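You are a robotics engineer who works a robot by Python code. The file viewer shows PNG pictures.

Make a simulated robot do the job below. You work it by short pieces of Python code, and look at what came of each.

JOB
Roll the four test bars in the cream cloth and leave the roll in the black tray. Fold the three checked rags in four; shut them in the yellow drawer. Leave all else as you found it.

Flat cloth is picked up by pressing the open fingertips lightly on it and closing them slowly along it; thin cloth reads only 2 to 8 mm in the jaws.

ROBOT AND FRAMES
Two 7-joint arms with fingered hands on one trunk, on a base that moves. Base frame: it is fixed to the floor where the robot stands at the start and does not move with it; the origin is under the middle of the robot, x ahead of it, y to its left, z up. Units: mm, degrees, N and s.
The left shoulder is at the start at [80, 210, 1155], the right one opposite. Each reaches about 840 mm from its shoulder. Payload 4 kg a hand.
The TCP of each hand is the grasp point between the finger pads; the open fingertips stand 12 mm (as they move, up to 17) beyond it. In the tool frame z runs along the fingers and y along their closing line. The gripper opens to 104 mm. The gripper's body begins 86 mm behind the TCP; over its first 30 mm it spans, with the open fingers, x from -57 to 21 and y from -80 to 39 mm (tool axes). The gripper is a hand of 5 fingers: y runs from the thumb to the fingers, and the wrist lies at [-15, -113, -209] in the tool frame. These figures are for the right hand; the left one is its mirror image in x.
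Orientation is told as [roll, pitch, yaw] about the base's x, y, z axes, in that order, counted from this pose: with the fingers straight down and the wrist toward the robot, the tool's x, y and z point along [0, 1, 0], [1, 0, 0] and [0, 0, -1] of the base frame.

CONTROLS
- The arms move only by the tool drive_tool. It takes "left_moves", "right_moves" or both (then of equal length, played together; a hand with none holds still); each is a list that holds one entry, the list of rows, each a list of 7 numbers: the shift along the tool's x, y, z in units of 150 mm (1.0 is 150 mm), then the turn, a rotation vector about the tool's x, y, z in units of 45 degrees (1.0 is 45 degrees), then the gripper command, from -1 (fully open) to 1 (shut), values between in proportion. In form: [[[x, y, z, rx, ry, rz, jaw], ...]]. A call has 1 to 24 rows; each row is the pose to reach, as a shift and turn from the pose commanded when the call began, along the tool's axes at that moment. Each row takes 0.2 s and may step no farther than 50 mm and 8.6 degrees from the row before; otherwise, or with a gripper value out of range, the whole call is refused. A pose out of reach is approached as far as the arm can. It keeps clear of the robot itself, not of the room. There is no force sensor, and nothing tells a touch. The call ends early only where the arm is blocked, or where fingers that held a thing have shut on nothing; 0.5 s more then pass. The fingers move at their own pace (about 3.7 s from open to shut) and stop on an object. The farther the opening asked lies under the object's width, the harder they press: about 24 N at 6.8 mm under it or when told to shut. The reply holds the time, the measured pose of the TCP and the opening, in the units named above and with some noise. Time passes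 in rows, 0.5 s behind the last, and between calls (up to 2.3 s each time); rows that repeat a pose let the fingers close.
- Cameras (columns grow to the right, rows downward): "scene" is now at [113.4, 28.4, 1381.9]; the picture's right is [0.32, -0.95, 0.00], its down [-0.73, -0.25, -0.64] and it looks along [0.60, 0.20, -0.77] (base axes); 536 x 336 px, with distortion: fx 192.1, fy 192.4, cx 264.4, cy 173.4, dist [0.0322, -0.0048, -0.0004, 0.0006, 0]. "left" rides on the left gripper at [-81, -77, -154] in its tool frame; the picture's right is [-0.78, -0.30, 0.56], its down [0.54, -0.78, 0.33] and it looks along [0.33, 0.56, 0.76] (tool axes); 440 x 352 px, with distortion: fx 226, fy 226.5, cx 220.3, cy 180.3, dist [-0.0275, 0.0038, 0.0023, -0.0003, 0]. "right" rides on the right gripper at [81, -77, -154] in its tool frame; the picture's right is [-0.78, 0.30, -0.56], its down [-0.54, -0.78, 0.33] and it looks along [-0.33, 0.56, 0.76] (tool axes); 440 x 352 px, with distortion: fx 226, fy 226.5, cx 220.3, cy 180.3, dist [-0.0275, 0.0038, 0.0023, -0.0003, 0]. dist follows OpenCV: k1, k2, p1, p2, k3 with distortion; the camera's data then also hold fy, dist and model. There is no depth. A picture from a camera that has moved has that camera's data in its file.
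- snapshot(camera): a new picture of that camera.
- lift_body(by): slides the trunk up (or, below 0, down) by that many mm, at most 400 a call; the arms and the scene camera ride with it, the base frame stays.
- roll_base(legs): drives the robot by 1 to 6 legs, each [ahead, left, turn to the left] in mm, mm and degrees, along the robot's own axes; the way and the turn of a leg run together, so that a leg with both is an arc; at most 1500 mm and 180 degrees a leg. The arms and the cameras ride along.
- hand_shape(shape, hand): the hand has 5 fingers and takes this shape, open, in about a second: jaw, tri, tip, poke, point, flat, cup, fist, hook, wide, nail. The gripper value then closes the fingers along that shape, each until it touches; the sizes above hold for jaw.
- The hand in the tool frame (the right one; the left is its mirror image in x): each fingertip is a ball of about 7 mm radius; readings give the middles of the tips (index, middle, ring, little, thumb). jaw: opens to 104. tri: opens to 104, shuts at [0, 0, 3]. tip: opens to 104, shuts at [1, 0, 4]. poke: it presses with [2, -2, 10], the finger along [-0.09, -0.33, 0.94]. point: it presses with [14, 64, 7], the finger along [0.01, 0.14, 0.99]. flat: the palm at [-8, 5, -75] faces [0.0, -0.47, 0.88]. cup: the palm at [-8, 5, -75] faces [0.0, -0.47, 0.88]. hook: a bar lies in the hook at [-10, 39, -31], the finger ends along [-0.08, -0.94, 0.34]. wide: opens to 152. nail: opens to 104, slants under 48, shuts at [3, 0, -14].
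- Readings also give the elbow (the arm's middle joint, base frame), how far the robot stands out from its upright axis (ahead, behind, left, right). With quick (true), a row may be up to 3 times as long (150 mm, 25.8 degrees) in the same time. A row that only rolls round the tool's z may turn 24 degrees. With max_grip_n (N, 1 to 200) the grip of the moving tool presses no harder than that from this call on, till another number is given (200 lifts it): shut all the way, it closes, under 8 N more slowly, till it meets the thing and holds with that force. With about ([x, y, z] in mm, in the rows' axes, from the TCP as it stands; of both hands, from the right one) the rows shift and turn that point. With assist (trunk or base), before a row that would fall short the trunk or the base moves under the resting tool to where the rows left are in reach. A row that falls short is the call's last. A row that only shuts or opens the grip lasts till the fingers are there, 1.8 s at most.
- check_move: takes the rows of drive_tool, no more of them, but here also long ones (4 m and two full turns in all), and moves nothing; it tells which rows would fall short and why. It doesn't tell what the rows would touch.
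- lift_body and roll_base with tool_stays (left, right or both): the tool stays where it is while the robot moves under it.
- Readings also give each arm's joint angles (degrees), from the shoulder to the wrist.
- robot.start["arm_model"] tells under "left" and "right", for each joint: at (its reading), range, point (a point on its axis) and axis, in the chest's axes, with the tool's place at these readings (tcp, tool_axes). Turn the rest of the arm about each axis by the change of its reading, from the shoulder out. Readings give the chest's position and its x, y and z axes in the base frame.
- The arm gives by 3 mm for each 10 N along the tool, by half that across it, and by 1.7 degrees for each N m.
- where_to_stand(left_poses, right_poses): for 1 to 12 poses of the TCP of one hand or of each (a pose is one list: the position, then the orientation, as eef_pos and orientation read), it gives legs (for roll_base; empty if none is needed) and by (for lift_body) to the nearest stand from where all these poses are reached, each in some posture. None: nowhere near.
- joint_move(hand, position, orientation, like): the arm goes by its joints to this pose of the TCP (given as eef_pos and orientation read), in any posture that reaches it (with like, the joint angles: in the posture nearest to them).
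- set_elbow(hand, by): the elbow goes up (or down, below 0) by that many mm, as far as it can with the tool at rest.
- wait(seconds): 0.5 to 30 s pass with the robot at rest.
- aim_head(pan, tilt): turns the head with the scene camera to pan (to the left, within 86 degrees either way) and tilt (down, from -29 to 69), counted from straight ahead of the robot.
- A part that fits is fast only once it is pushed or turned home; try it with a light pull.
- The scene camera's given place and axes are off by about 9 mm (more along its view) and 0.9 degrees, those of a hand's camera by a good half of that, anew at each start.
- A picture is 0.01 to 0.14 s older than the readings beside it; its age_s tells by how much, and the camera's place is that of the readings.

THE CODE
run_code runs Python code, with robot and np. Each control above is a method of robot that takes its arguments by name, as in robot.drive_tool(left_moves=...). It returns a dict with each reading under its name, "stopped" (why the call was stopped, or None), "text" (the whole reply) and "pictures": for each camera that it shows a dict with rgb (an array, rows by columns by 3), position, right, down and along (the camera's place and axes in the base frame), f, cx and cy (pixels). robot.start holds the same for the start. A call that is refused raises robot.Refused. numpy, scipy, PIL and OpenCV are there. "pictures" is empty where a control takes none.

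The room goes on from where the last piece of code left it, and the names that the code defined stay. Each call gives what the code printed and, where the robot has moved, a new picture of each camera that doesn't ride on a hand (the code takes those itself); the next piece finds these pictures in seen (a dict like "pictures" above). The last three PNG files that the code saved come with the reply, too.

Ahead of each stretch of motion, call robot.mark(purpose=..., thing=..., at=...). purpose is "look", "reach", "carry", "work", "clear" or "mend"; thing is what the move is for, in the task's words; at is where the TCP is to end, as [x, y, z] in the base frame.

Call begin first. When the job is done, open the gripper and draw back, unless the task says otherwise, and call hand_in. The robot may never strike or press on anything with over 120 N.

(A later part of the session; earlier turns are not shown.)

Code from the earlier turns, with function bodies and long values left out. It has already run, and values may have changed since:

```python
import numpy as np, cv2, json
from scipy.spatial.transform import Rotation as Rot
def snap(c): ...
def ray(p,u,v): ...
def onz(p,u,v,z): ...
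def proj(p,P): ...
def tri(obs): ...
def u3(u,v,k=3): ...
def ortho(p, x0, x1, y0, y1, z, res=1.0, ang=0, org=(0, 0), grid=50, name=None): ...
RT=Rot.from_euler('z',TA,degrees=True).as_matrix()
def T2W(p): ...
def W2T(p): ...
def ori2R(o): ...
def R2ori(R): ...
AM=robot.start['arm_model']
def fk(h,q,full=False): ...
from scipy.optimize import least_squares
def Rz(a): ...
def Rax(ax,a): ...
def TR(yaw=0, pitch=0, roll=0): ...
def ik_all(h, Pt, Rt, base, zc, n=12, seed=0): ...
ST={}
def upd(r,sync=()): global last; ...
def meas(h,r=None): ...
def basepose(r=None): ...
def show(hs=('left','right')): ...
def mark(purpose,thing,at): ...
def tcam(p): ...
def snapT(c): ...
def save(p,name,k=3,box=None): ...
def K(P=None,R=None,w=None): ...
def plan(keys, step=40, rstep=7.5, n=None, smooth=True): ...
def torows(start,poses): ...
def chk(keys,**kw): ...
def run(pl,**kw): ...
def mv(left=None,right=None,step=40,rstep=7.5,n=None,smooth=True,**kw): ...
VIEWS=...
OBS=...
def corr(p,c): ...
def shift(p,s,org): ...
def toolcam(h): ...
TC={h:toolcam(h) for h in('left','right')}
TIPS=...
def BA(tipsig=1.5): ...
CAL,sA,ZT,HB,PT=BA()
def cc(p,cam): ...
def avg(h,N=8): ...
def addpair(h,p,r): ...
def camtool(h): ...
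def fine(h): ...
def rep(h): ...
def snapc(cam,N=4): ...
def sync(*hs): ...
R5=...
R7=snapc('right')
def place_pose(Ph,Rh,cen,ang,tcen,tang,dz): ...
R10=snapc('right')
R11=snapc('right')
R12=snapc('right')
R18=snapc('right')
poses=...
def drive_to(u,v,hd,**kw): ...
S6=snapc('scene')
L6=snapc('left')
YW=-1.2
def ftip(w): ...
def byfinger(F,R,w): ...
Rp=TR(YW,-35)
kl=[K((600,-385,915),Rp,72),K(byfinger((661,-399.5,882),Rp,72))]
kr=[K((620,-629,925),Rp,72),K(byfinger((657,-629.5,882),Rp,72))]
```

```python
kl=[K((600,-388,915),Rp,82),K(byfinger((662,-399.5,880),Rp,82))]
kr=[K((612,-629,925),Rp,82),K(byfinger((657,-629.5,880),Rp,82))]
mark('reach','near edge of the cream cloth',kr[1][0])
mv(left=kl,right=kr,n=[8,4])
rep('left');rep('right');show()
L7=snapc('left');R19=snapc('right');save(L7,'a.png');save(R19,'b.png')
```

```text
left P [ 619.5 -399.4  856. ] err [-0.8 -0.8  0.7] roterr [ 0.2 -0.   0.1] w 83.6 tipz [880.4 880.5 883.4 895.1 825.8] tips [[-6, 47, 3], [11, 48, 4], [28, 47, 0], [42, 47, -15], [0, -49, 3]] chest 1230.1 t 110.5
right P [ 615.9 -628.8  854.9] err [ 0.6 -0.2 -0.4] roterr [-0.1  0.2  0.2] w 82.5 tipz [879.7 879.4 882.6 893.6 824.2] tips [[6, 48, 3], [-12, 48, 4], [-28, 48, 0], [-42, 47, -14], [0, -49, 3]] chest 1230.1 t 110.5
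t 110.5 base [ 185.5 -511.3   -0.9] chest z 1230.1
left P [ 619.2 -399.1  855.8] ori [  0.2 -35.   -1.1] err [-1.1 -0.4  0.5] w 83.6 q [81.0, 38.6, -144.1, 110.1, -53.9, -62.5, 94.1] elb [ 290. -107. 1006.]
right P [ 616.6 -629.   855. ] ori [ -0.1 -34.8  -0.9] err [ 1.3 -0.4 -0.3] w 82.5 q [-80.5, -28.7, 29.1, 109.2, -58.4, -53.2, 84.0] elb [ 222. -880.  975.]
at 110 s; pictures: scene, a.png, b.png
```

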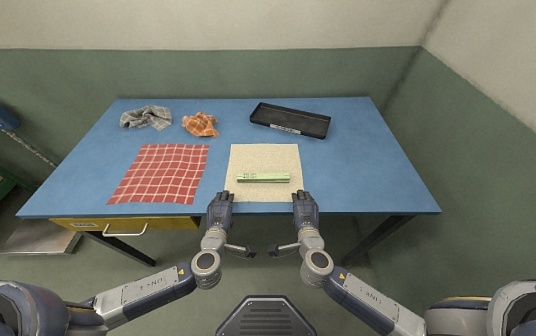

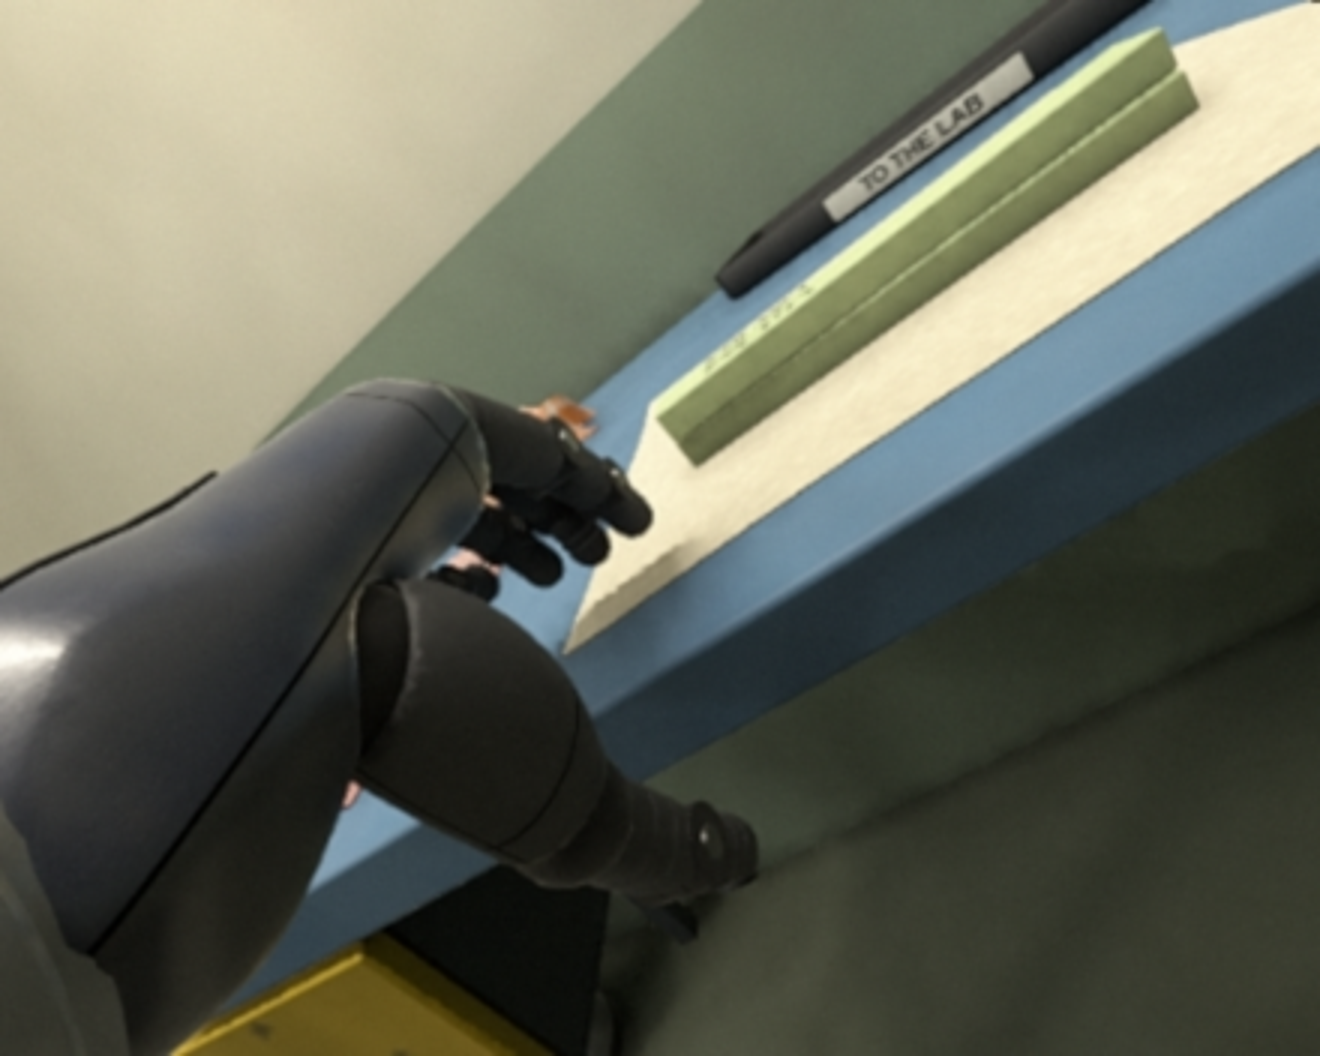

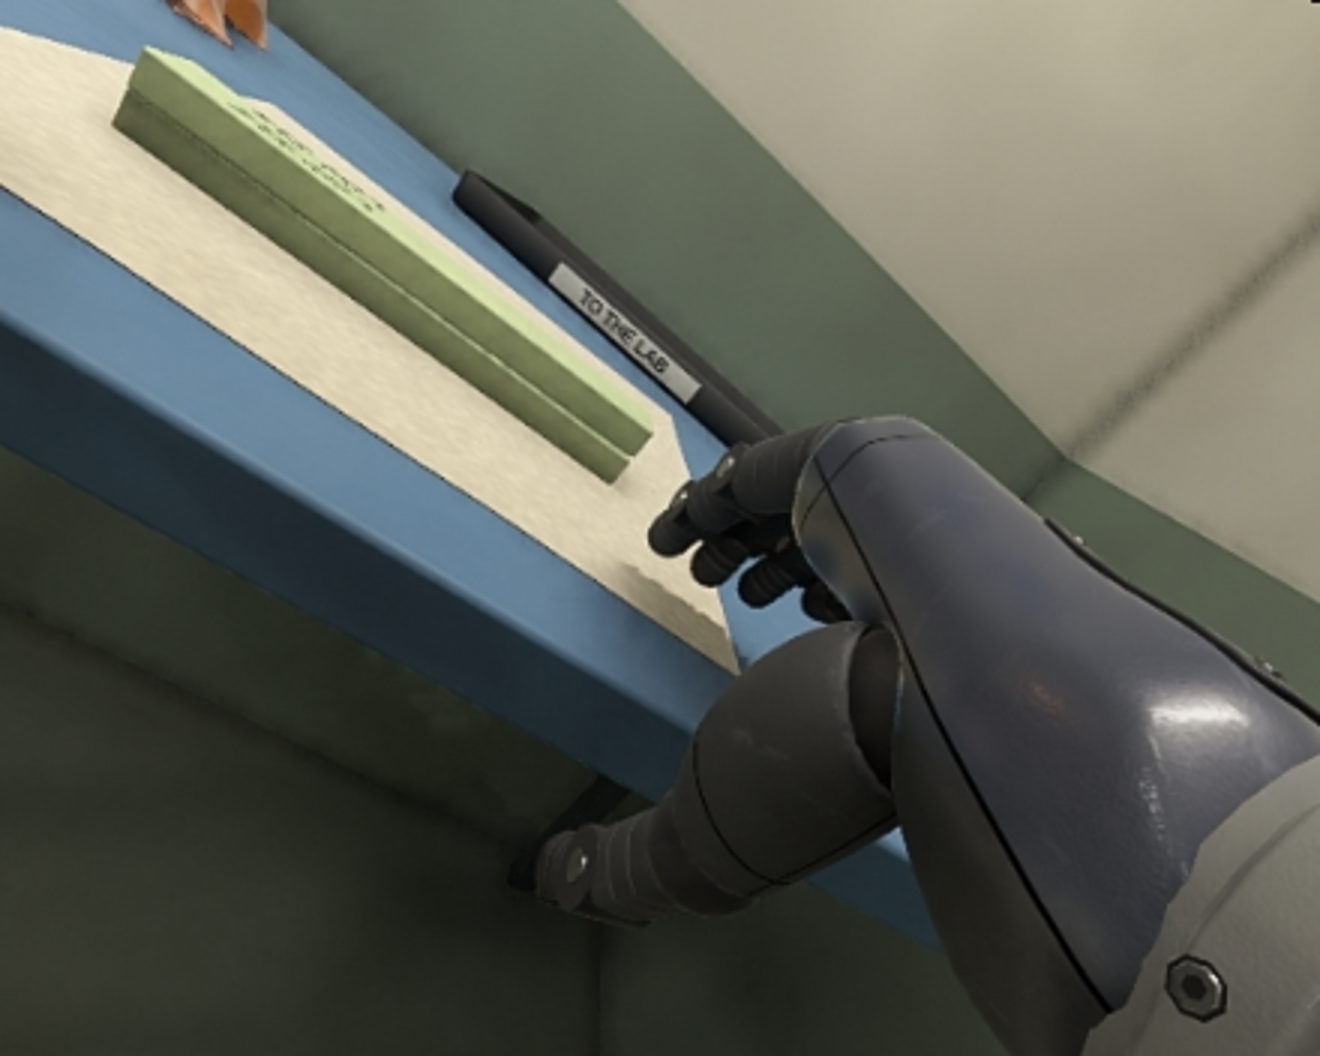

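```python
def raw(p):
    q=dict(p);q.update(p['raw']);return q
VIEWS.update({'R5':(raw(R5),'right','B'),'R10':(raw(R10),'right','B'),'R11':(raw(R11),'right','B'),'R12':(raw(R12),'right','B'),'R7':(raw(R7),'right','B'),'R18':(raw(R18),'right','B'),'L6':(raw(L6),'left','C'),'L7':(raw(L7),'left','C'),'R19':(raw(R19),'right','C'),'S6':(raw(S6),'scene','C')})
OBS.update({'R5':dict(b4f=(153.5,419),tFR=(152,358)),'R10':dict(cFL=(495,92)),'R11':dict(cFL=(449,148)),'R12':dict(b3f=(187.5,462),tFR=(417,118)),'R7':dict(tFR=(55,101),b2f=(61,553),b2n=(754,926)),
'R18':dict(sTL=(136,489),cFL=(429,183),rFR=(269,37)),
'L6':dict(sTL=(996,207),sBL=(1002,239),cNL=(1013,429),cFL=(751,123),rFR=(641,224),rNR=(812,566)),
'L7':dict(sTL=(657,415),sBL=(696,466),sTR=(1161,28),sBR=(1200,105),cNL=(563,655)),
'R19':dict(sTL=(146,45),sBL=(112,126),sTR=(654,434),sBR=(612,485),cNR=(739,675)),
'S6':dict(cNL=(665,608),cFL=(694,432),rNR=(577,613),rFR=(629,434),rFL=(426,434),tFL=(350,297),tFR=(1110,290))})
TIPS+=[('left',(-6,47.6,3.3),(629,513)),('left',(11,48,4),(587,545)),('left',(28,47.5,0),(543,567)),('right',(6,48,3.3),(671,535)),('right',(-11.3,48,4),(713,565)),('right',(-28,48,0),(759,589))]
def BA2(tipsig=1.5):
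    names=sorted({n for o in OBS.values() for n in o});X0=[]
    for n in names:
        v=[k for k in OBS if n in OBS[k]][-1];X0.append(onz(corr(VIEWS[v][0],CAL[VIEWS[v][1]]),*u3(*OBS[v][n]),888 if n[:2]=='sT' else 863)[:2])
    def unpack(x): return dict(scene=x[:6],left=x[6:12],right=x[12:18]),dict(A=x[18:21],B=x[21:24]),x[24],x[25],x[26],x[27:].reshape(-1,2)
    def f(x,verbose=False):
        C,sh,zt,hb,tc,XY=unpack(x);res=[]
        for v,o in OBS.items():
            p,cam,st=VIEWS[v];p=corr(p,C[cam])
            if st in sh: p=shift(p,sh[st],(0,0) if st=='A' else (387,-743))
            for n,uv in o.items():
                z=zt+{'r':tc,'c':tc,'t':0,'b':hb,'s':tc+(2*hb if n[1]=='T' else 0)}[n[0]]
                e=proj(p,np.r_[XY[names.index(n)],z])[0]-u3(*uv);res+=list(e/0.5)
                if verbose and np.abs(e).max()>0.9: print(v,n,e.round(1))
        for h,X,uv in TIPS: res+=list((proj(corr(TC[h],C[h]),X)[0]-u3(*uv))/tipsig)
        res+=list(C['scene']/[5,5,8,.55,.55,.55])+list(C['left']/[3,3,4,.3,.3,.3])+list(C['right']/[3,3,4,.3,.3,.3])+list(sh['A']/[10,10,1])+list(sh['B']/[5,5,.5])+[(hb-13)/2,(tc-1.5)/1,(zt-861.3)/1]
        return np.array(res)
    s=least_squares(f,np.r_[CAL['scene'],CAL['left'],CAL['right'],np.zeros(6),861,13,1.5,np.ravel(X0)],loss='soft_l1',f_scale=2)
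    f(s.x,True);C,sh,zt,hb,tc,XY=unpack(s.x)
    print('cost',s.cost,'zt',zt,'hb',hb,'tc',tc,{k:v.round(1) for k,v in sh.items()});print({k:v.round(2) for k,v in C.items()})
    print({n:XY[i].round(1).tolist() for i,n in enumerate(names)})
    return C
for h in('left','right'):
    t,M=camtool(h);TC[h]['position']=t;TC[h]['right'],TC[h]['down'],TC[h]['along']=M.T
CAL=BA2()
def rc(p,cam): 
    q=corr(raw(p),CAL[cam]);return q
L6,L7,R19,S6=rc(L6,'left'),rc(L7,'left'),rc(R19,'right'),rc(S6,'scene')
print('edge L7',[onz(L7,*u3(*uv),860.8).round(1) for uv in [(600,718),(900,518),(1319,262)]])
print('edge R19',[onz(R19,*u3(*uv),860.8).round(1) for uv in [(0,308),(400,555),(690,733)]])
print('edge L6',[onz(L6,*u3(*uv),860.8).round(1) for uv in [(1000,527),(1319,355)]])
print('cloth',[onz(L7,*u3(*uv),862.5).round(1) for uv in [(700,562),(1000,358)]],[onz(R19,*u3(*uv),862.5).round(1) for uv in [(620,596),(300,386)]])
```

```text
S0 cNR [-0.1 -1. ]
S1 tFR [ 2.8 -1.1]
L6 sBL [0.  1.1]
L7 sTL [-0.5  0.9]
cost 57.06148273375507 zt 860.6622361067532 hb 13.229882443236288 tc 1.2123339706105756 {'A': array([0.5, 0.8, 0. ]), 'B': array([-0.5,  1. , -0.1])}
{'scene': array([ 4.31, -0.74, -9.65,  0.51, -0.38,  0.46]), 'left': array([1.57, 4.65, 5.16, 0.28, 0.21, 0.11]), 'right': array([ 5.67, -2.02,  2.03,  0.26, -0.18, -0.54])}
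{'b2f': [1198.1, -1006.0], 'b2n': [999.2, -1008.0], 'b3f': [1288.7, -941.5], 'b3n': [1090.0, -926.3], 'b4f': [1295.2, -1103.4], 'b4n': [1097.1, -1094.2], 'cFL': [943.3, -372.5], 'cFR': [937.5, -673.0], 'cNL': [642.0, -365.8], 'cNR': [636.5, -664.0], 'rFL': [948.9, 27.0], 'rFR': [941.3, -275.3], 'rNL': [645.0, 39.0], 'rNR': [639.1, -263.1], 'sBL': [728.3, -416.7], 'sBR': [722.6, -615.4], 'sTL': [725.7, -417.0], 'sTR': [725.2, -615.7], 'tFL': [1329.3, 313.1], 'tFR': [1311.7, -1124.5]}
edge L7 [array([ 598.1, -388.2,  860.8]), array([ 602.4, -471.8,  860.8]), array([ 599.1, -553.7,  860.8])]
edge R19 [array([ 601. , -476.8,  860.8]), array([ 598.4, -557.4,  860.8]), array([ 595.5, -638.1,  860.8])]
edge L6 [array([ 608.3, -338.1,  860.8]), array([ 601.9, -457.2,  860.8])]
cloth [array([ 641. , -419.6,  862.5]), array([ 640.9, -512. ,  862.5])] [array([ 636.7, -616.2,  862.5]), array([ 638.2, -517.5,  862.5])]
at 110 s; pictures: none, as the robot has not moved
```

```python
sync('left','right')
mark('work','near edge of the cream cloth',byfinger((600,-629.5,868.2),Rp,40))
FL=np.array([661,-399.5,868.0]);FR=np.array([655.5,-629.5,868.2])
mv(left=[K(byfinger(FL,Rp,82),Rp)],right=[K(byfinger(FR,Rp,82),Rp)],n=[3])
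rep('left');rep('right')
d=Rz(YW)@np.array([-56.,0,0])
mv(left=[K(byfinger(FL+d,Rp,44),Rp,44)],right=[K(byfinger(FR+d,Rp,44),Rp,44)],n=[10])
rep('left');rep('right')
L8=snapc('left');R20=snapc('right');save(L8,'a.png');save(R20,'b.png')
```

```text
left P [ 619.3 -399.   843.9] err [-0.1 -0.4  0.6] roterr [ 0.2 -0.1  0.1] w 83.6 tipz [868.3 868.4 871.3 883.  813.6] tips [[-6, 47, 3], [11, 48, 4], [28, 47, 0], [42, 47, -15], [0, -49, 3]] chest 1230.1 t 111.4
right P [ 613.5 -628.5  843.5] err [-0.3  0.1 -0.1] roterr [-0.1 -0.3 -0.3] w 82.5 tipz [868.6 868.3 871.4 882.4 812.4] tips [[6, 48, 3], [-12, 48, 4], [-28, 48, 0], [-42, 47, -14], [0, -49, 3]] chest 1230.1 t 111.4
left P [ 598.4 -398.5  850.6] err [19.5 -0.7 -3.6] roterr [-0.2 -0.1 -0.2] w 56.3 tipz [867.9 868.1 870.7 882.3 828.2] tips [[-6, 36, 4], [11, 37, 5], [27, 35, 0], [44, 38, -13], [0, -35, 3]] chest 1229.2 t 113.1
right P [ 588.9 -628.4  850.3] err [15.5 -0.6 -4.1] roterr [-0.1 -0.3 -0.3] w 56.3 tipz [867.7 867.7 871.8 883.1 829.1] tips [[6, 36, 4], [-12, 36, 4], [-28, 37, 0], [-42, 40, -12], [0, -34, 2]] chest 1229.2 t 113.1
at 113 s; pictures: scene, a.png, b.png
```

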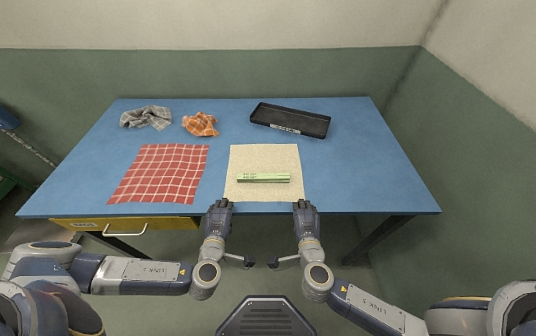

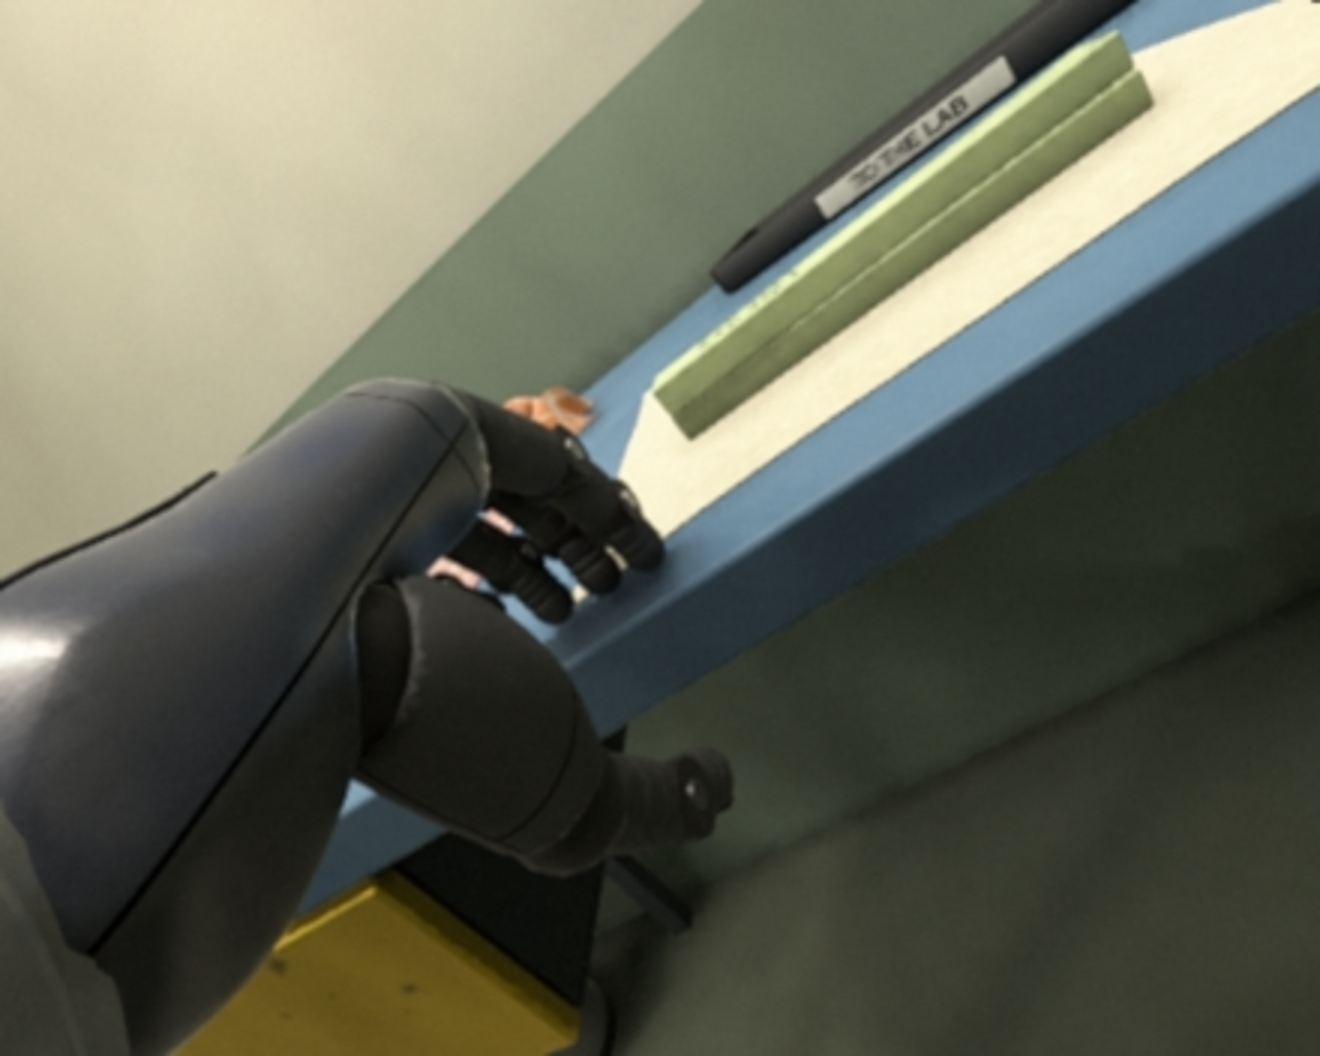

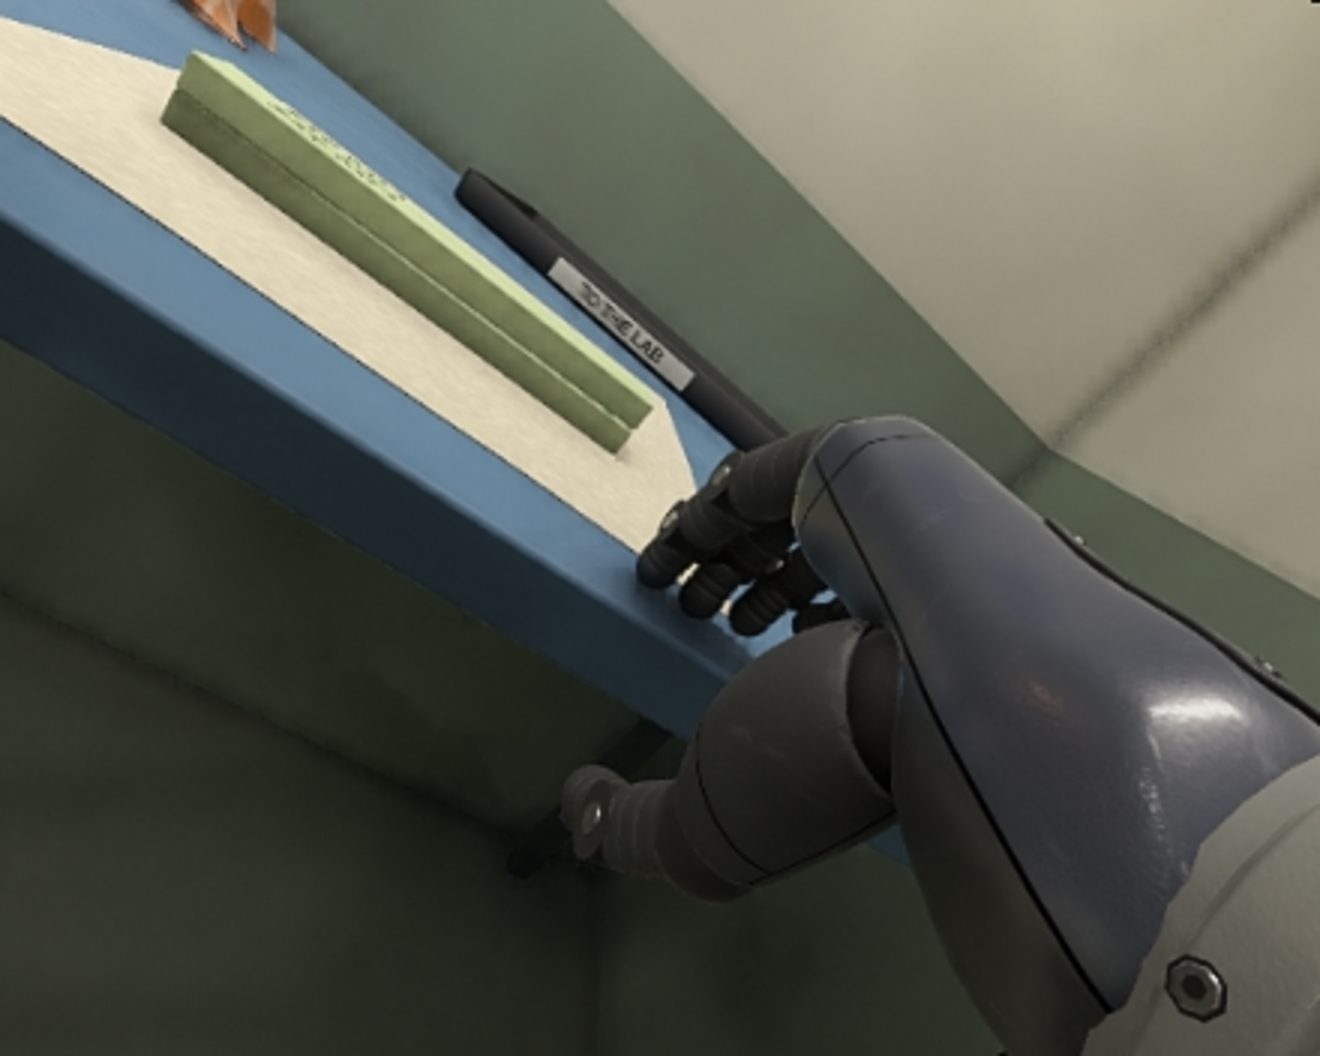

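```python
print(last['text']);print(last.keys())
```

```text
clock: 113.1
left_eef_pos: [687.3, -209.4, 850.3]
left_orientation: [-0.3, -35.1, 15.5]
left_grip_width: 56.3
left_shape: jaw
left_fingertips: [[-5.5, 36.4, 4.4], [10.7, 37.2, 4.7], [26.7, 35.2, 0.0], [43.9, 37.5, -12.6], [0.3, -35.0, 2.7]]
left_joint angles: [57.3, 51.7, -146.8, 111.2, -46.3, -81.8, 111.7]
left_elbow: [404.0, 23.0, 1057.0]
left hand out of reach, approached as far as the arm can: row 6 (row 6: joint 3 at its end (1 is at the shoulder); short by 4.0 mm and 0.0 degrees)
right_eef_pos: [745.5, -432.7, 850.4]
right_orientation: [-0.1, -35.3, 15.3]
right_grip_width: 56.3
right_shape: jaw
right_fingertips: [[6.0, 35.6, 3.9], [-11.5, 35.9, 4.1], [-28.5, 36.7, -0.3], [-42.5, 39.9, -11.9], [0.0, -33.6, 2.2]]
right_joint angles: [-80.5, -31.9, 22.4, 110.5, -63.1, -58.7, 90.1]
right_elbow: [470.0, -794.0, 984.0]
left joints allow a turn about the tool's z of: [0.0, -190.0]
right joints allow a turn about the tool's z of: [290.0, -60.0]
trunk travel left (down, up): [-605.0, 235.0]
robot x, y, heading: [324.6, -436.4, 15.8]
stands out: [460.0, 270.0, 490.0, 450.0]
chest position: [324.8, -439.3, 1229.2]
chest axes: [[0.9619, 0.2733, -0.0011], [-0.2733, 0.9619, -0.0001], [0.0011, 0.0004, 1.0]]
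head pan, tilt: [0.0, 52.0]
dict_keys(['stopped', 'text', 'clock', 'left_eef_pos', 'left_orientation', 'left_grip_width', 'left_shape', 'left_fingertips', 'left_joint angles', 'left_elbow', 'left hand out of reach, approached as far as the arm can', 'right_eef_pos', 'right_orientation', 'right_grip_width', 'right_shape', 'right_fingertips', 'right_joint angles', 'right_elbow', "left joints allow a turn about the tool's z of", "right joints allow a turn about the tool's z of", 'trunk travel left (down, up)', 'robot x, y, heading', 'stands out', 'chest position', 'chest axes', 'head pan, tilt', 'pictures'])
at 113 s; pictures: none, as the robot has not moved
```

```python
def run(pl,check=True,**kw):
    N=len(next(iter(pl.values())));nc=int(np.ceil(N/24));cuts=np.linspace(0,N,nc+1).round().astype(int)
    if check and not kw.get('assist'):
        idx=np.unique(np.linspace(0,N-1,min(N,24)).round().astype(int))
        r=robot.check_move(**{h+'_moves':[torows(ST[h],[p[i] for i in idx])] for h,p in pl.items()})
        if 'every row is in reach' not in r['text']:
            print(r['text'][:700]);raise RuntimeError('not in reach; nothing moved')
    for a,b in zip(cuts[:-1],cuts[1:]):
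        r=robot.drive_tool(**{h+'_moves':[torows(ST[h],p[a:b])] for h,p in pl.items()},**kw)
        for h,p in pl.items(): ST[h]=[p[b-1][0].copy(),p[b-1][1].copy(),float(p[b-1][2])]
        upd(r)
        odd=[k for k in r if 'reach' in k or 'block' in k]
        if r.get('stopped') or odd:
            print([(k,r[k]) for k in odd]);raise RuntimeError('stopped')
    return r
def fkT(h,q,r=None):
    r=r or last
    P,R,pts,ax=fk(h,q,True);C=np.array(r['chest axes']).T;c=np.array(r['chest position'])
    return W2T(C@P+c),RT.T@C@R,np.array([W2T(C@p+c) for p in pts])
def iknear(h,P,R,q0,wq=0.05):
    lo,hi=np.array(AM[h]['range']).T
    def f(q):
        p,r,_=fkT(h,q);return np.r_[p-P,200*Rot.from_matrix(r@R.T).as_rotvec(),wq*(q-q0)]
    s=least_squares(f,np.clip(q0,lo+3,hi-3),bounds=(lo+1,hi-1));return s.x,np.linalg.norm(s.fun[:6])
def jsim(h,qa,qb):
    for t in np.linspace(0,1,7):
        P,R,pts=fkT(h,(1-t)*np.array(qa)+t*np.array(qb));print(round(t,2),P.round(0),R2ori(R).round(0),'wrist',pts[5].round(0),'elb',pts[3].round(0))
qa,e=iknear('left',np.array([610,-380,930]),TR(YW,-30),np.array(last['left_joint angles']));print(qa.round(0),e)
qb,e=iknear('left',np.array([610,-395,915]),TR(YW,-35),np.array([-30,-20,0,105,-60,-35,70]));print(qb.round(0),e)
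jsim('left',qa,qb)
```

```text
[  59.   63. -134.  127.  -27.  -80.  100.] 0.055620673698359005
[-35. -26.   5. 122. -48. -38.  53.] 0.07798875004130033
0.0 [ 610. -380.  930.] [ -0. -30.  -1.] wrist [ 408. -361. 1054.] elb [ 397.  -65. 1108.]
0.17 [ 631. -519. 1032.] [-21. -41.   0.] wrist [ 422. -430. 1103.] elb [ 422. -137. 1037.]
0.33 [ 631. -578. 1115.] [-41. -44.  10.] wrist [ 424. -465. 1143.] elb [ 405. -213.  980.]
0.5 [ 639. -580. 1135.] [-50. -41.  19.] wrist [ 427. -473. 1152.] elb [ 350. -271.  943.]
0.67 [ 645. -550. 1083.] [-45. -37.  21.] wrist [ 427. -463. 1124.] elb [ 273. -294.  929.]
0.83 [ 633. -491.  992.] [-27. -35.  14.] wrist [ 416. -433. 1072.] elb [ 198. -275.  938.]
1.0 [ 610. -395.  915.] [  0. -35.  -1.] wrist [ 397. -376. 1021.] elb [ 145. -222.  968.]
at 113 s; pictures: none, as the robot has not moved
```

```python
sync('left','right');ST['left'][2]=ST['right'][2]=59
mark('mend','left arm posture, then the cream cloth edge again',(700,-340,960))
kl=[K(ST['left'][0]+[0,0,50]),K((720,-335,965),TR(YW,-28),82)]
kr=[K(ST['right'][0]+[0,0,18],None,66),K(byfinger((655.5,-629.5,882),Rp,82),Rp,82)]
mv(left=kl,right=kr,n=[3,5]);show()
qa=np.array(last['left_joint angles'])
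for tgt,q0 in [(((720,-335,965),TR(YW,-28)),[0,0,0,110,0,-60,0]),(((660,-380,935),TR(YW,-33)),[-10,-10,0,110,-20,-45,20])]:
    qb,e=iknear('left',np.array(tgt[0]),tgt[1],np.array(q0));print(qb.round(0),e);jsim('left',qa,qb)
```

```text
t 115.3 base [ 185.5 -511.3   -0.9] chest z 1229.5
left P [ 719.8 -334.1  964.5] ori [  0.3 -28.   -1.1] err [-0.2  0.9 -0.5] w 82.9 q [58.9, 76.0, -114.2, 115.5, -3.2, -59.4, 92.6] elb [ 407.  -47. 1165.]
right P [ 614.3 -628.4  857.7] ori [  0.5 -34.7  -1.7] err [0.5 0.2 0.4] w 83.6 q [-80.3, -28.8, 28.5, 110.0, -58.2, -54.1, 84.0] elb [ 222. -881.  975.]
[ -1.   5.  -1. 115.  -1. -55.   1.] 0.0053314390622505505
0.0 [ 717. -335.  965.] [  0. -28.  -1.] wrist [ 519. -317. 1097.] elb [ 406.  -48. 1165.]
0.17 [ 740. -435. 1047.] [ -6. -37.  -7.] wrist [ 531. -372. 1143.] elb [ 432.  -91. 1101.]
0.33 [ 748. -480. 1116.] [-13. -44.  -6.] wrist [ 535. -395. 1181.] elb [ 438. -146. 1043.]
0.5 [ 755. -478. 1146.] [-18. -46.  -2.] wrist [ 539. -392. 1198.] elb [ 423. -203.  995.]
0.67 [ 761. -447. 1125.] [-18. -44.   2.] wrist [ 542. -374. 1186.] elb [ 386. -253.  959.]
0.83 [ 754. -398. 1058.] [-12. -38.   2.] wrist [ 539. -348. 1148.] elb [ 333. -289.  937.]
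1.0 [ 720. -335.  965.] [ -0. -28.  -1.] wrist [ 522. -316. 1096.] elb [ 272. -306.  929.]
[-12. -13.  -3. 120. -22. -40.  22.] 0.014695492764200683
0.0 [ 717. -335.  965.] [  0. -28.  -1.] wrist [ 519. -317. 1097.] elb [ 406.  -48. 1165.]
0.17 [ 726. -471. 1051.] [-13. -39.  -7.] wrist [ 521. -385. 1137.] elb [ 434. -102. 1087.]
0.33 [ 719. -532. 1125.] [-26. -47.  -3.] wrist [ 514. -417. 1167.] elb [ 431. -169. 1019.]
0.5 [ 718. -536. 1151.] [-35. -49.   6.] wrist [ 509. -423. 1172.] elb [ 396. -234.  968.]
0.67 [ 719. -507. 1115.] [-35. -46.  11.] wrist [ 502. -415. 1148.] elb [ 333. -280.  938.]
0.83 [ 703. -456. 1031.] [-22. -41.   8.] wrist [ 484. -395. 1100.] elb [ 256. -298.  929.]
1.0 [ 660. -380.  935.] [ -0. -33.  -1.] wrist [ 451. -361. 1049.] elb [ 180. -285.  942.]
at 115 s; pictures: scene
```

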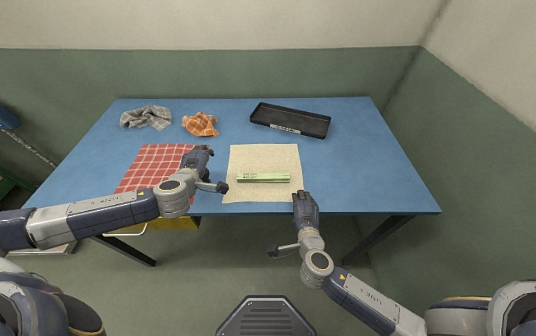

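```python
upd(robot.set_elbow(hand='left',by=-240));show(['left']);print([ (k,last[k]) for k in last if 'elbow' in k])
```

```text
t 117.9 base [ 185.5 -511.3   -0.9] chest z 1229.5
left P [ 719.8 -335.2  963.7] ori [  0.3 -27.8  -1.2] err [-0.2 -0.2 -1.3] w 82.9 q [43.5, 6.9, -48.2, 115.4, -2.2, -55.4, 7.4] elb [ 273. -279.  930.]
[('left_elbow', [342.0, -189.0, 930.0]), ('right_elbow', [466.0, -780.0, 975.0])]
at 118 s; pictures: scene
```

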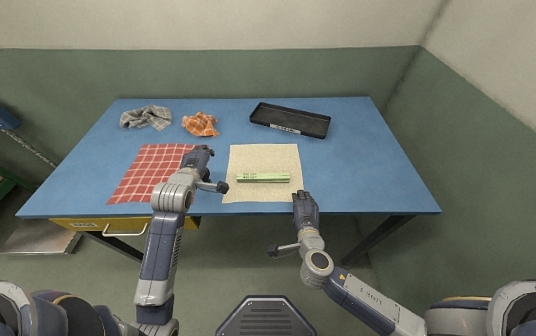

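```python
def jmove(h,P,R,like):
    r=robot.joint_move(hand=h,position=[float(x) for x in T2W(P)],orientation=[float(x) for x in R2ori(RT@R)],like=[float(x) for x in like])
    upd(r);ST[h][0]=np.array(P,float);ST[h][1]=R;return r
qa=np.array(last['left_joint angles'])
Pj=np.array([622,-395,925.])
qb,e=iknear('left',Pj,Rp,np.array([-25,-20,0,115,-35,-38,40]));print(qb.round(0),e);jsim('left',qa,qb)
jmove('left',Pj,Rp,qb);show(['left']);rep('left')
mark('reach','near edge of the cream cloth',byfinger((661,-399.5,866),Rp,82))
FL=np.array([662,-399.5,866.0]);FR=np.array([656.5,-629.5,866.0])
sync('right')
mv(left=[K(byfinger(FL+[0,0,12],Rp,82),Rp),K(byfinger(FL,Rp,82))],right=[K(byfinger(FR+[0,0,12],Rp,82),Rp),K(byfinger(FR,Rp,82))],n=[4,3])
rep('left');rep('right');show()
L8=snapc('left');R20=snapc('right');save(L8,'a.png',6,(150,110,290,240));save(R20,'b.png',6,(150,110,290,240))
```

```text
[-24. -22.  -1. 122. -41. -37.  42.] 0.01987668363386707
0.0 [ 718. -336.  966.] [  0. -28.  -1.] wrist [ 520. -318. 1097.] elb [ 273. -280.  931.]
0.17 [ 709. -361.  963.] [ -4. -29.   2.] wrist [ 507. -341. 1088.] elb [ 255. -298.  930.]
0.33 [ 694. -379.  956.] [ -6. -30.   5.] wrist [ 490. -359. 1077.] elb [ 232. -307.  931.]
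0.5 [ 676. -391.  945.] [ -7. -30.   6.] wrist [ 470. -372. 1065.] elb [ 207. -307.  935.]
0.67 [ 656. -397.  935.] [ -6. -31.   6.] wrist [ 449. -379. 1052.] elb [ 182. -298.  941.]
0.83 [ 637. -398.  927.] [ -4. -33.   3.] wrist [ 428. -380. 1041.] elb [ 160. -278.  950.]
1.0 [ 622. -395.  925.] [ -0. -35.  -1.] wrist [ 410. -376. 1031.] elb [ 145. -251.  960.]
t 120.5 base [ 185.5 -511.3   -0.9] chest z 1229.8
left P [ 622.  -395.2  924.8] ori [ -0.  -35.1  -1.2] err [-0.  -0.2 -0.2] w 82.9 q [-22.0, -22.8, -2.4, 122.4, -41.5, -36.0, 42.3] elb [ 142. -253.  961.]
left P [ 622.4 -395.6  925. ] err [ 0.4 -0.6  0. ] roterr [-0.  -0.2 -0.1] w 82.9 tipz [949.3 949.3 952.4 963.1 894.6] tips [[-6, 48, 4], [12, 48, 4], [27, 48, 0], [42, 46, -14], [0, -49, 3]] chest 1229.8 t 120.5
left P [ 620.5 -399.   842.9] err [ 0.2 -0.4  1.6] roterr [-0.  -0.3 -0.1] w 83.4 tipz [867.2 867.2 870.3 880.9 812.3] tips [[-6, 48, 4], [12, 48, 4], [27, 48, 0], [42, 46, -14], [0, -49, 3]] chest 1229.9 t 122.5
right P [ 614.5 -628.8  842.4] err [-0.3 -0.2  1.1] roterr [-0.1 -0.3  0.2] w 83.8 tipz [867.2 867.7 870.  881.4 811.4] tips [[6, 48, 4], [-11, 48, 3], [-29, 48, 0], [-42, 48, -14], [0, -49, 4]] chest 1229.9 t 122.5
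t 122.5 base [ 185.5 -511.3   -0.9] chest z 1229.9
left P [ 620.1 -398.7  842.7] ori [ -0.1 -35.3  -1.2] err [-0.2 -0.1  1.4] w 83.4 q [-12.7, -24.9, -8.5, 107.4, -63.9, -22.5, 64.9] elb [ 127. -269.  966.]
right P [ 615.3 -629.1  842.5] ori [ -0.1 -35.3  -0.9] err [ 0.4 -0.5  1.2] w 83.8 q [-80.1, -28.6, 27.9, 106.6, -61.4, -52.4, 87.5] elb [ 222. -880.  975.]
at 122 s; pictures: scene, a.png, b.png
```

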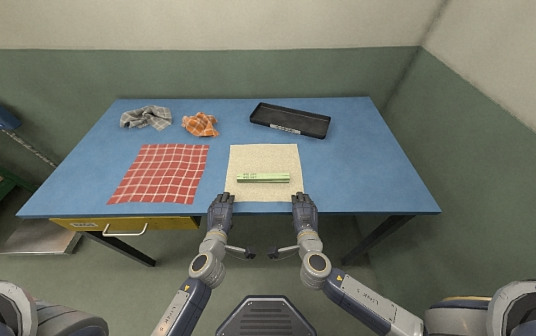

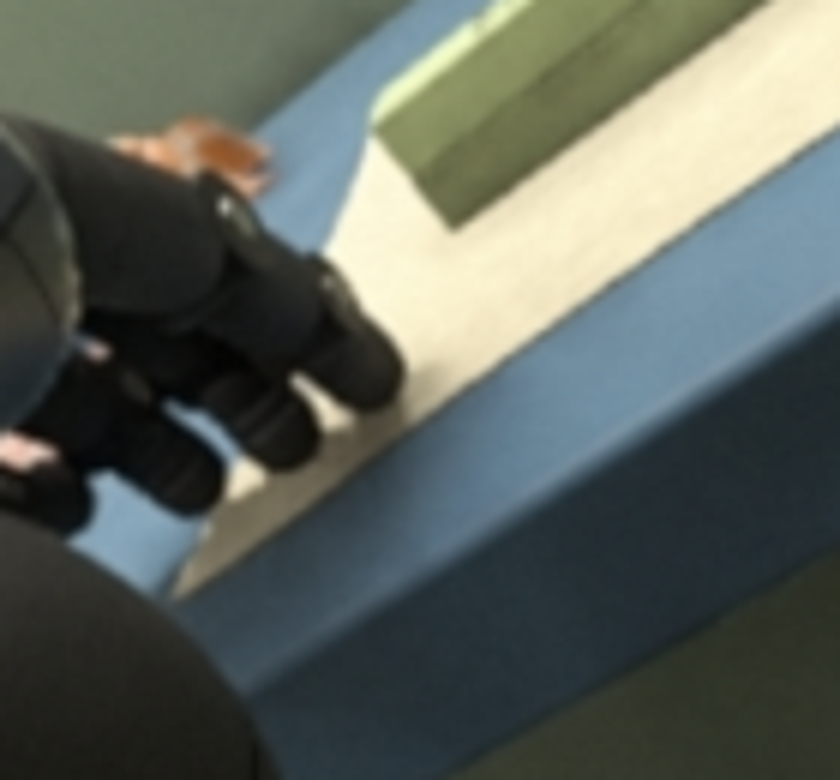

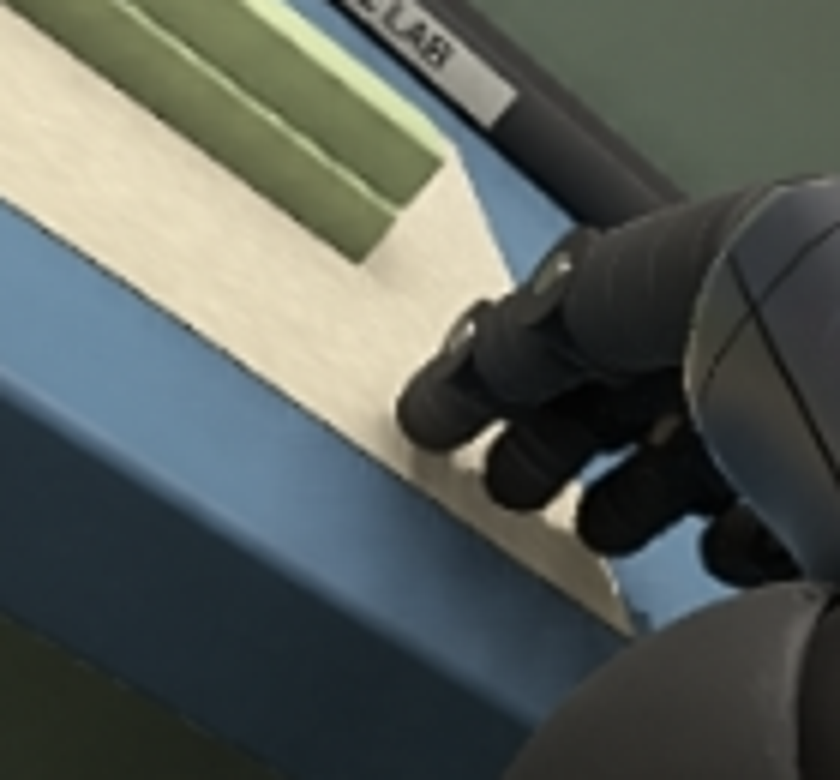

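```python
mark('work','near edge of the cream cloth',byfinger((600,-629.5,865.2),Rp,44))
FL[2]=FR[2]=865.2
d=Rz(YW)@np.array([-22.,0,0])
mv(left=[K(byfinger(FL+d,Rp,66),Rp,66)],right=[K(byfinger(FR+d,Rp,66),Rp,66)],n=[4])
rep('left');rep('right')
L8=snapc('left');R20=snapc('right');save(L8,'a.png');save(R20,'b.png')
```

```text
left P [ 605.6 -399.2  846.8] err [ 0.8 -0.9  1.7] roterr [-0.  -0.3 -0.1] w 65.8 tipz [867.4 867.1 870.  880.3 820.8] tips [[-6, 41, 4], [10, 42, 4], [28, 40, 0], [42, 42, -11], [-1, -40, 4]] chest 1229.4 t 123.7
right P [ 599.8 -628.6  846.2] err [ 0.4 -0.3  1.1] roterr [-0.1 -0.3  0.3] w 65.6 tipz [866.8 867.3 868.2 879.9 821.1] tips [[6, 42, 4], [-11, 42, 4], [-28, 40, 1], [-43, 42, -11], [0, -39, 3]] chest 1229.4 t 123.7
at 124 s; pictures: scene, a.png, b.png
```

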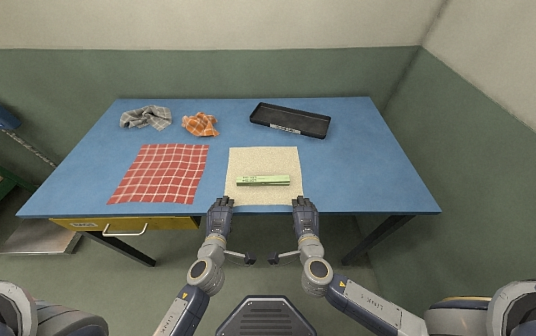

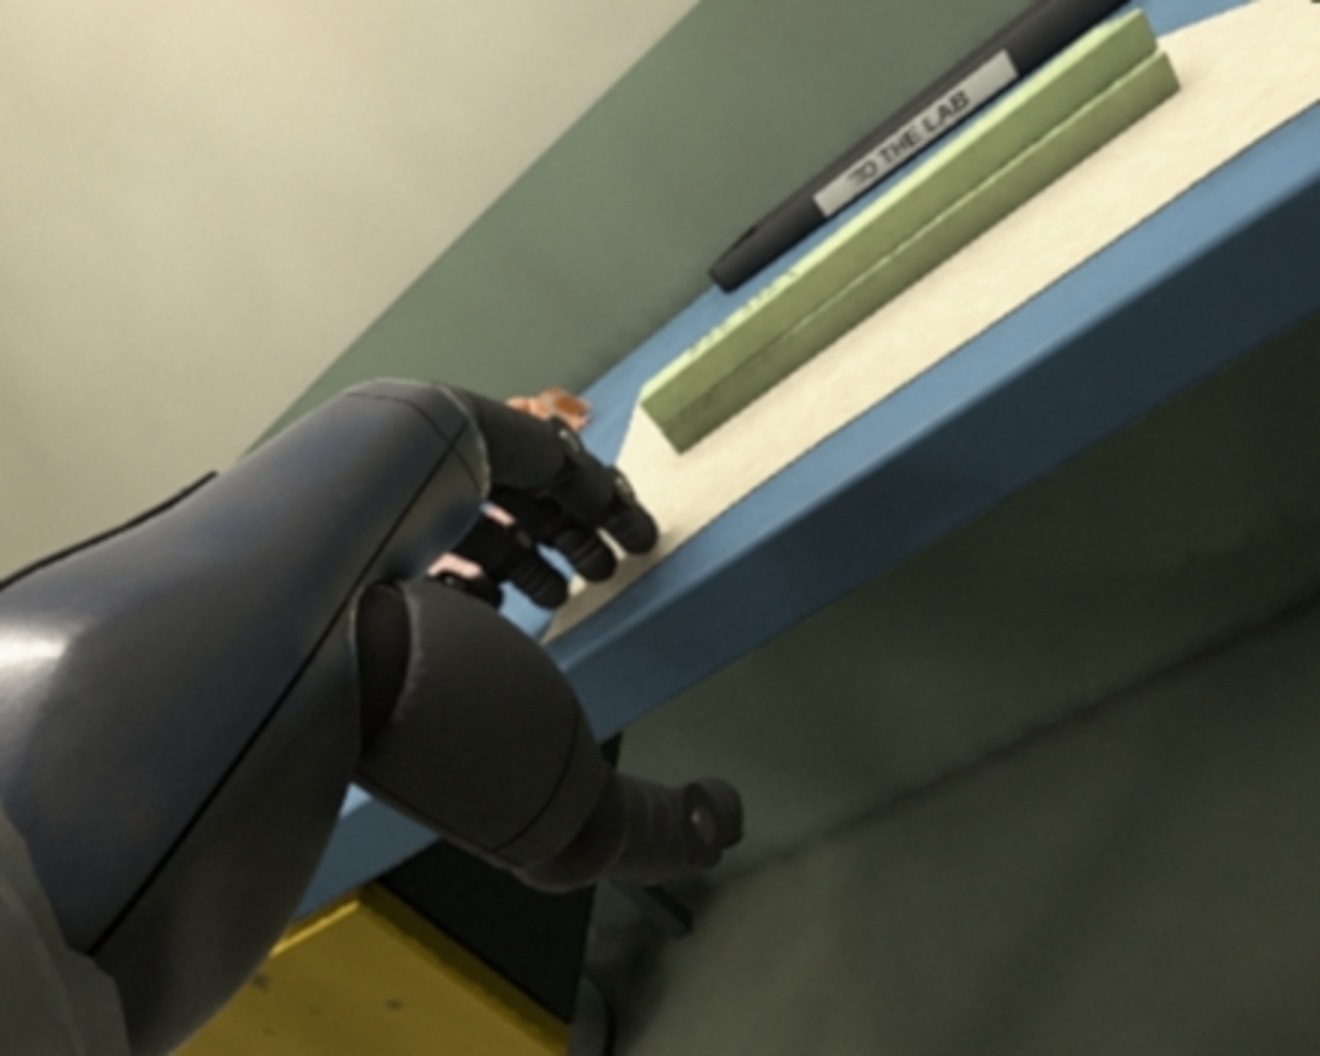

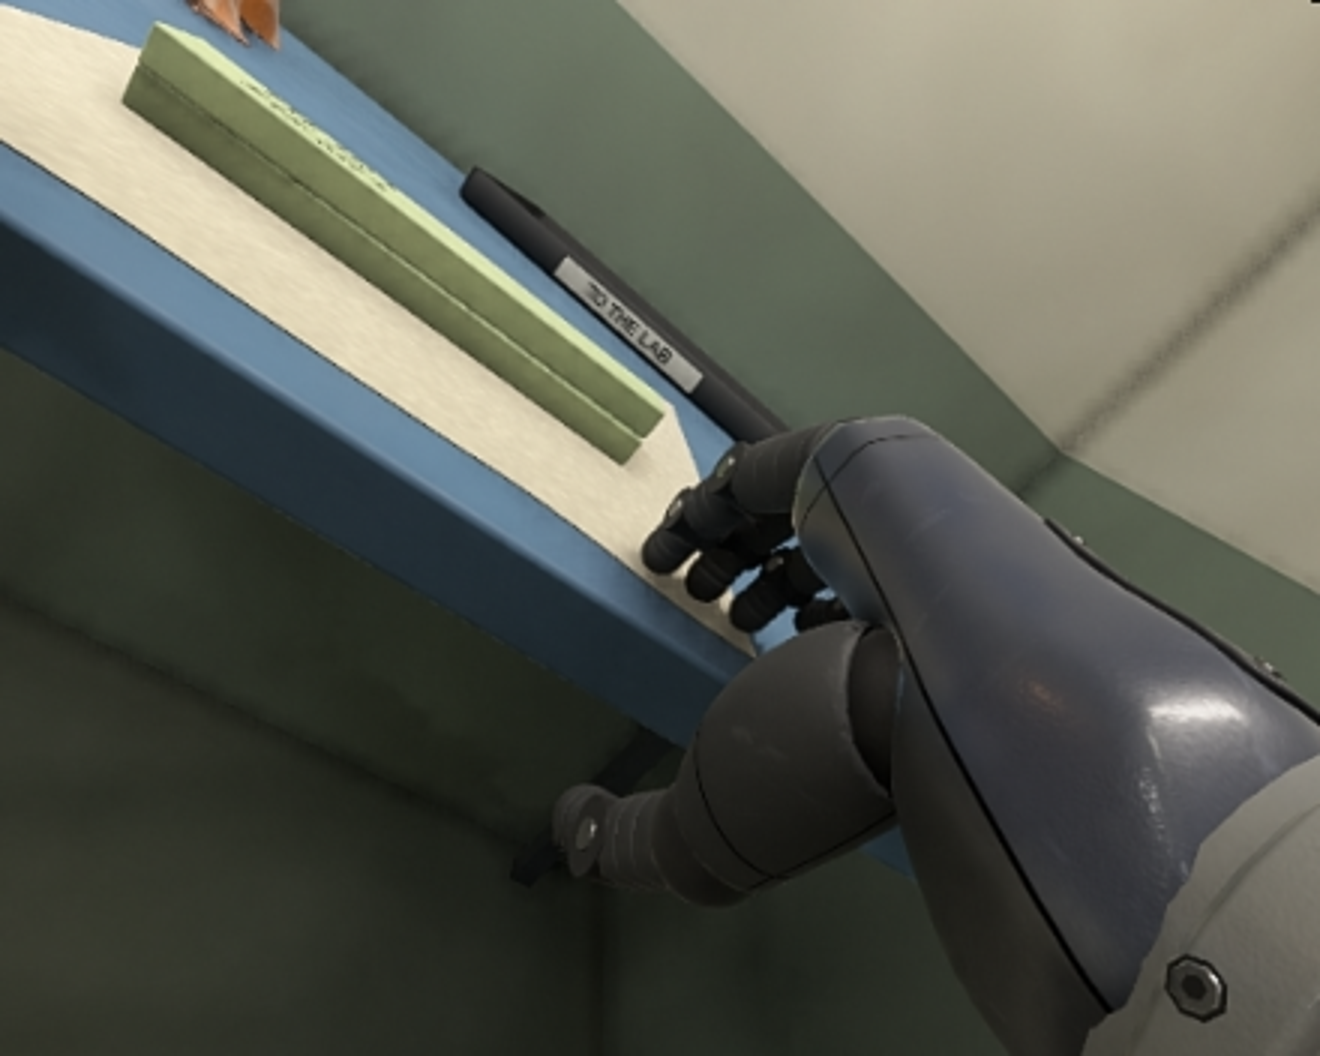

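```python
d=Rz(YW)@np.array([-57.,0,0])
mv(left=[K(byfinger(FL+d,Rp,36),Rp,36)],right=[K(byfinger(FR+d,Rp,36),Rp,36)],n=[7])
rep('left');rep('right')
L8=snapc('left');R20=snapc('right');save(L8,'a.png');save(R20,'b.png')
```

```text
left P [ 582.5 -398.6  856. ] err [ 0.3 -0.7  2.3] roterr [-0.  -0.3 -0.1] w 39.2 tipz [869.5 869.6 870.  880.9 841.2] tips [[-6, 26, 2], [11, 28, 3], [27, 24, 0], [42, 26, -12], [-1, -22, 2]] chest 1229.4 t 125.7
right P [ 576.4 -628.6  855.2] err [-0.3 -0.8  1.5] roterr [-0.1 -0.4  0.2] w 36.7 tipz [867.3 868.5 868.7 879.7 841.6] tips [[6, 26, 4], [-11, 28, 4], [-28, 23, 0], [-43, 27, -11], [1, -20, 2]] chest 1229.4 t 125.7
at 126 s; pictures: scene, a.png, b.png
```

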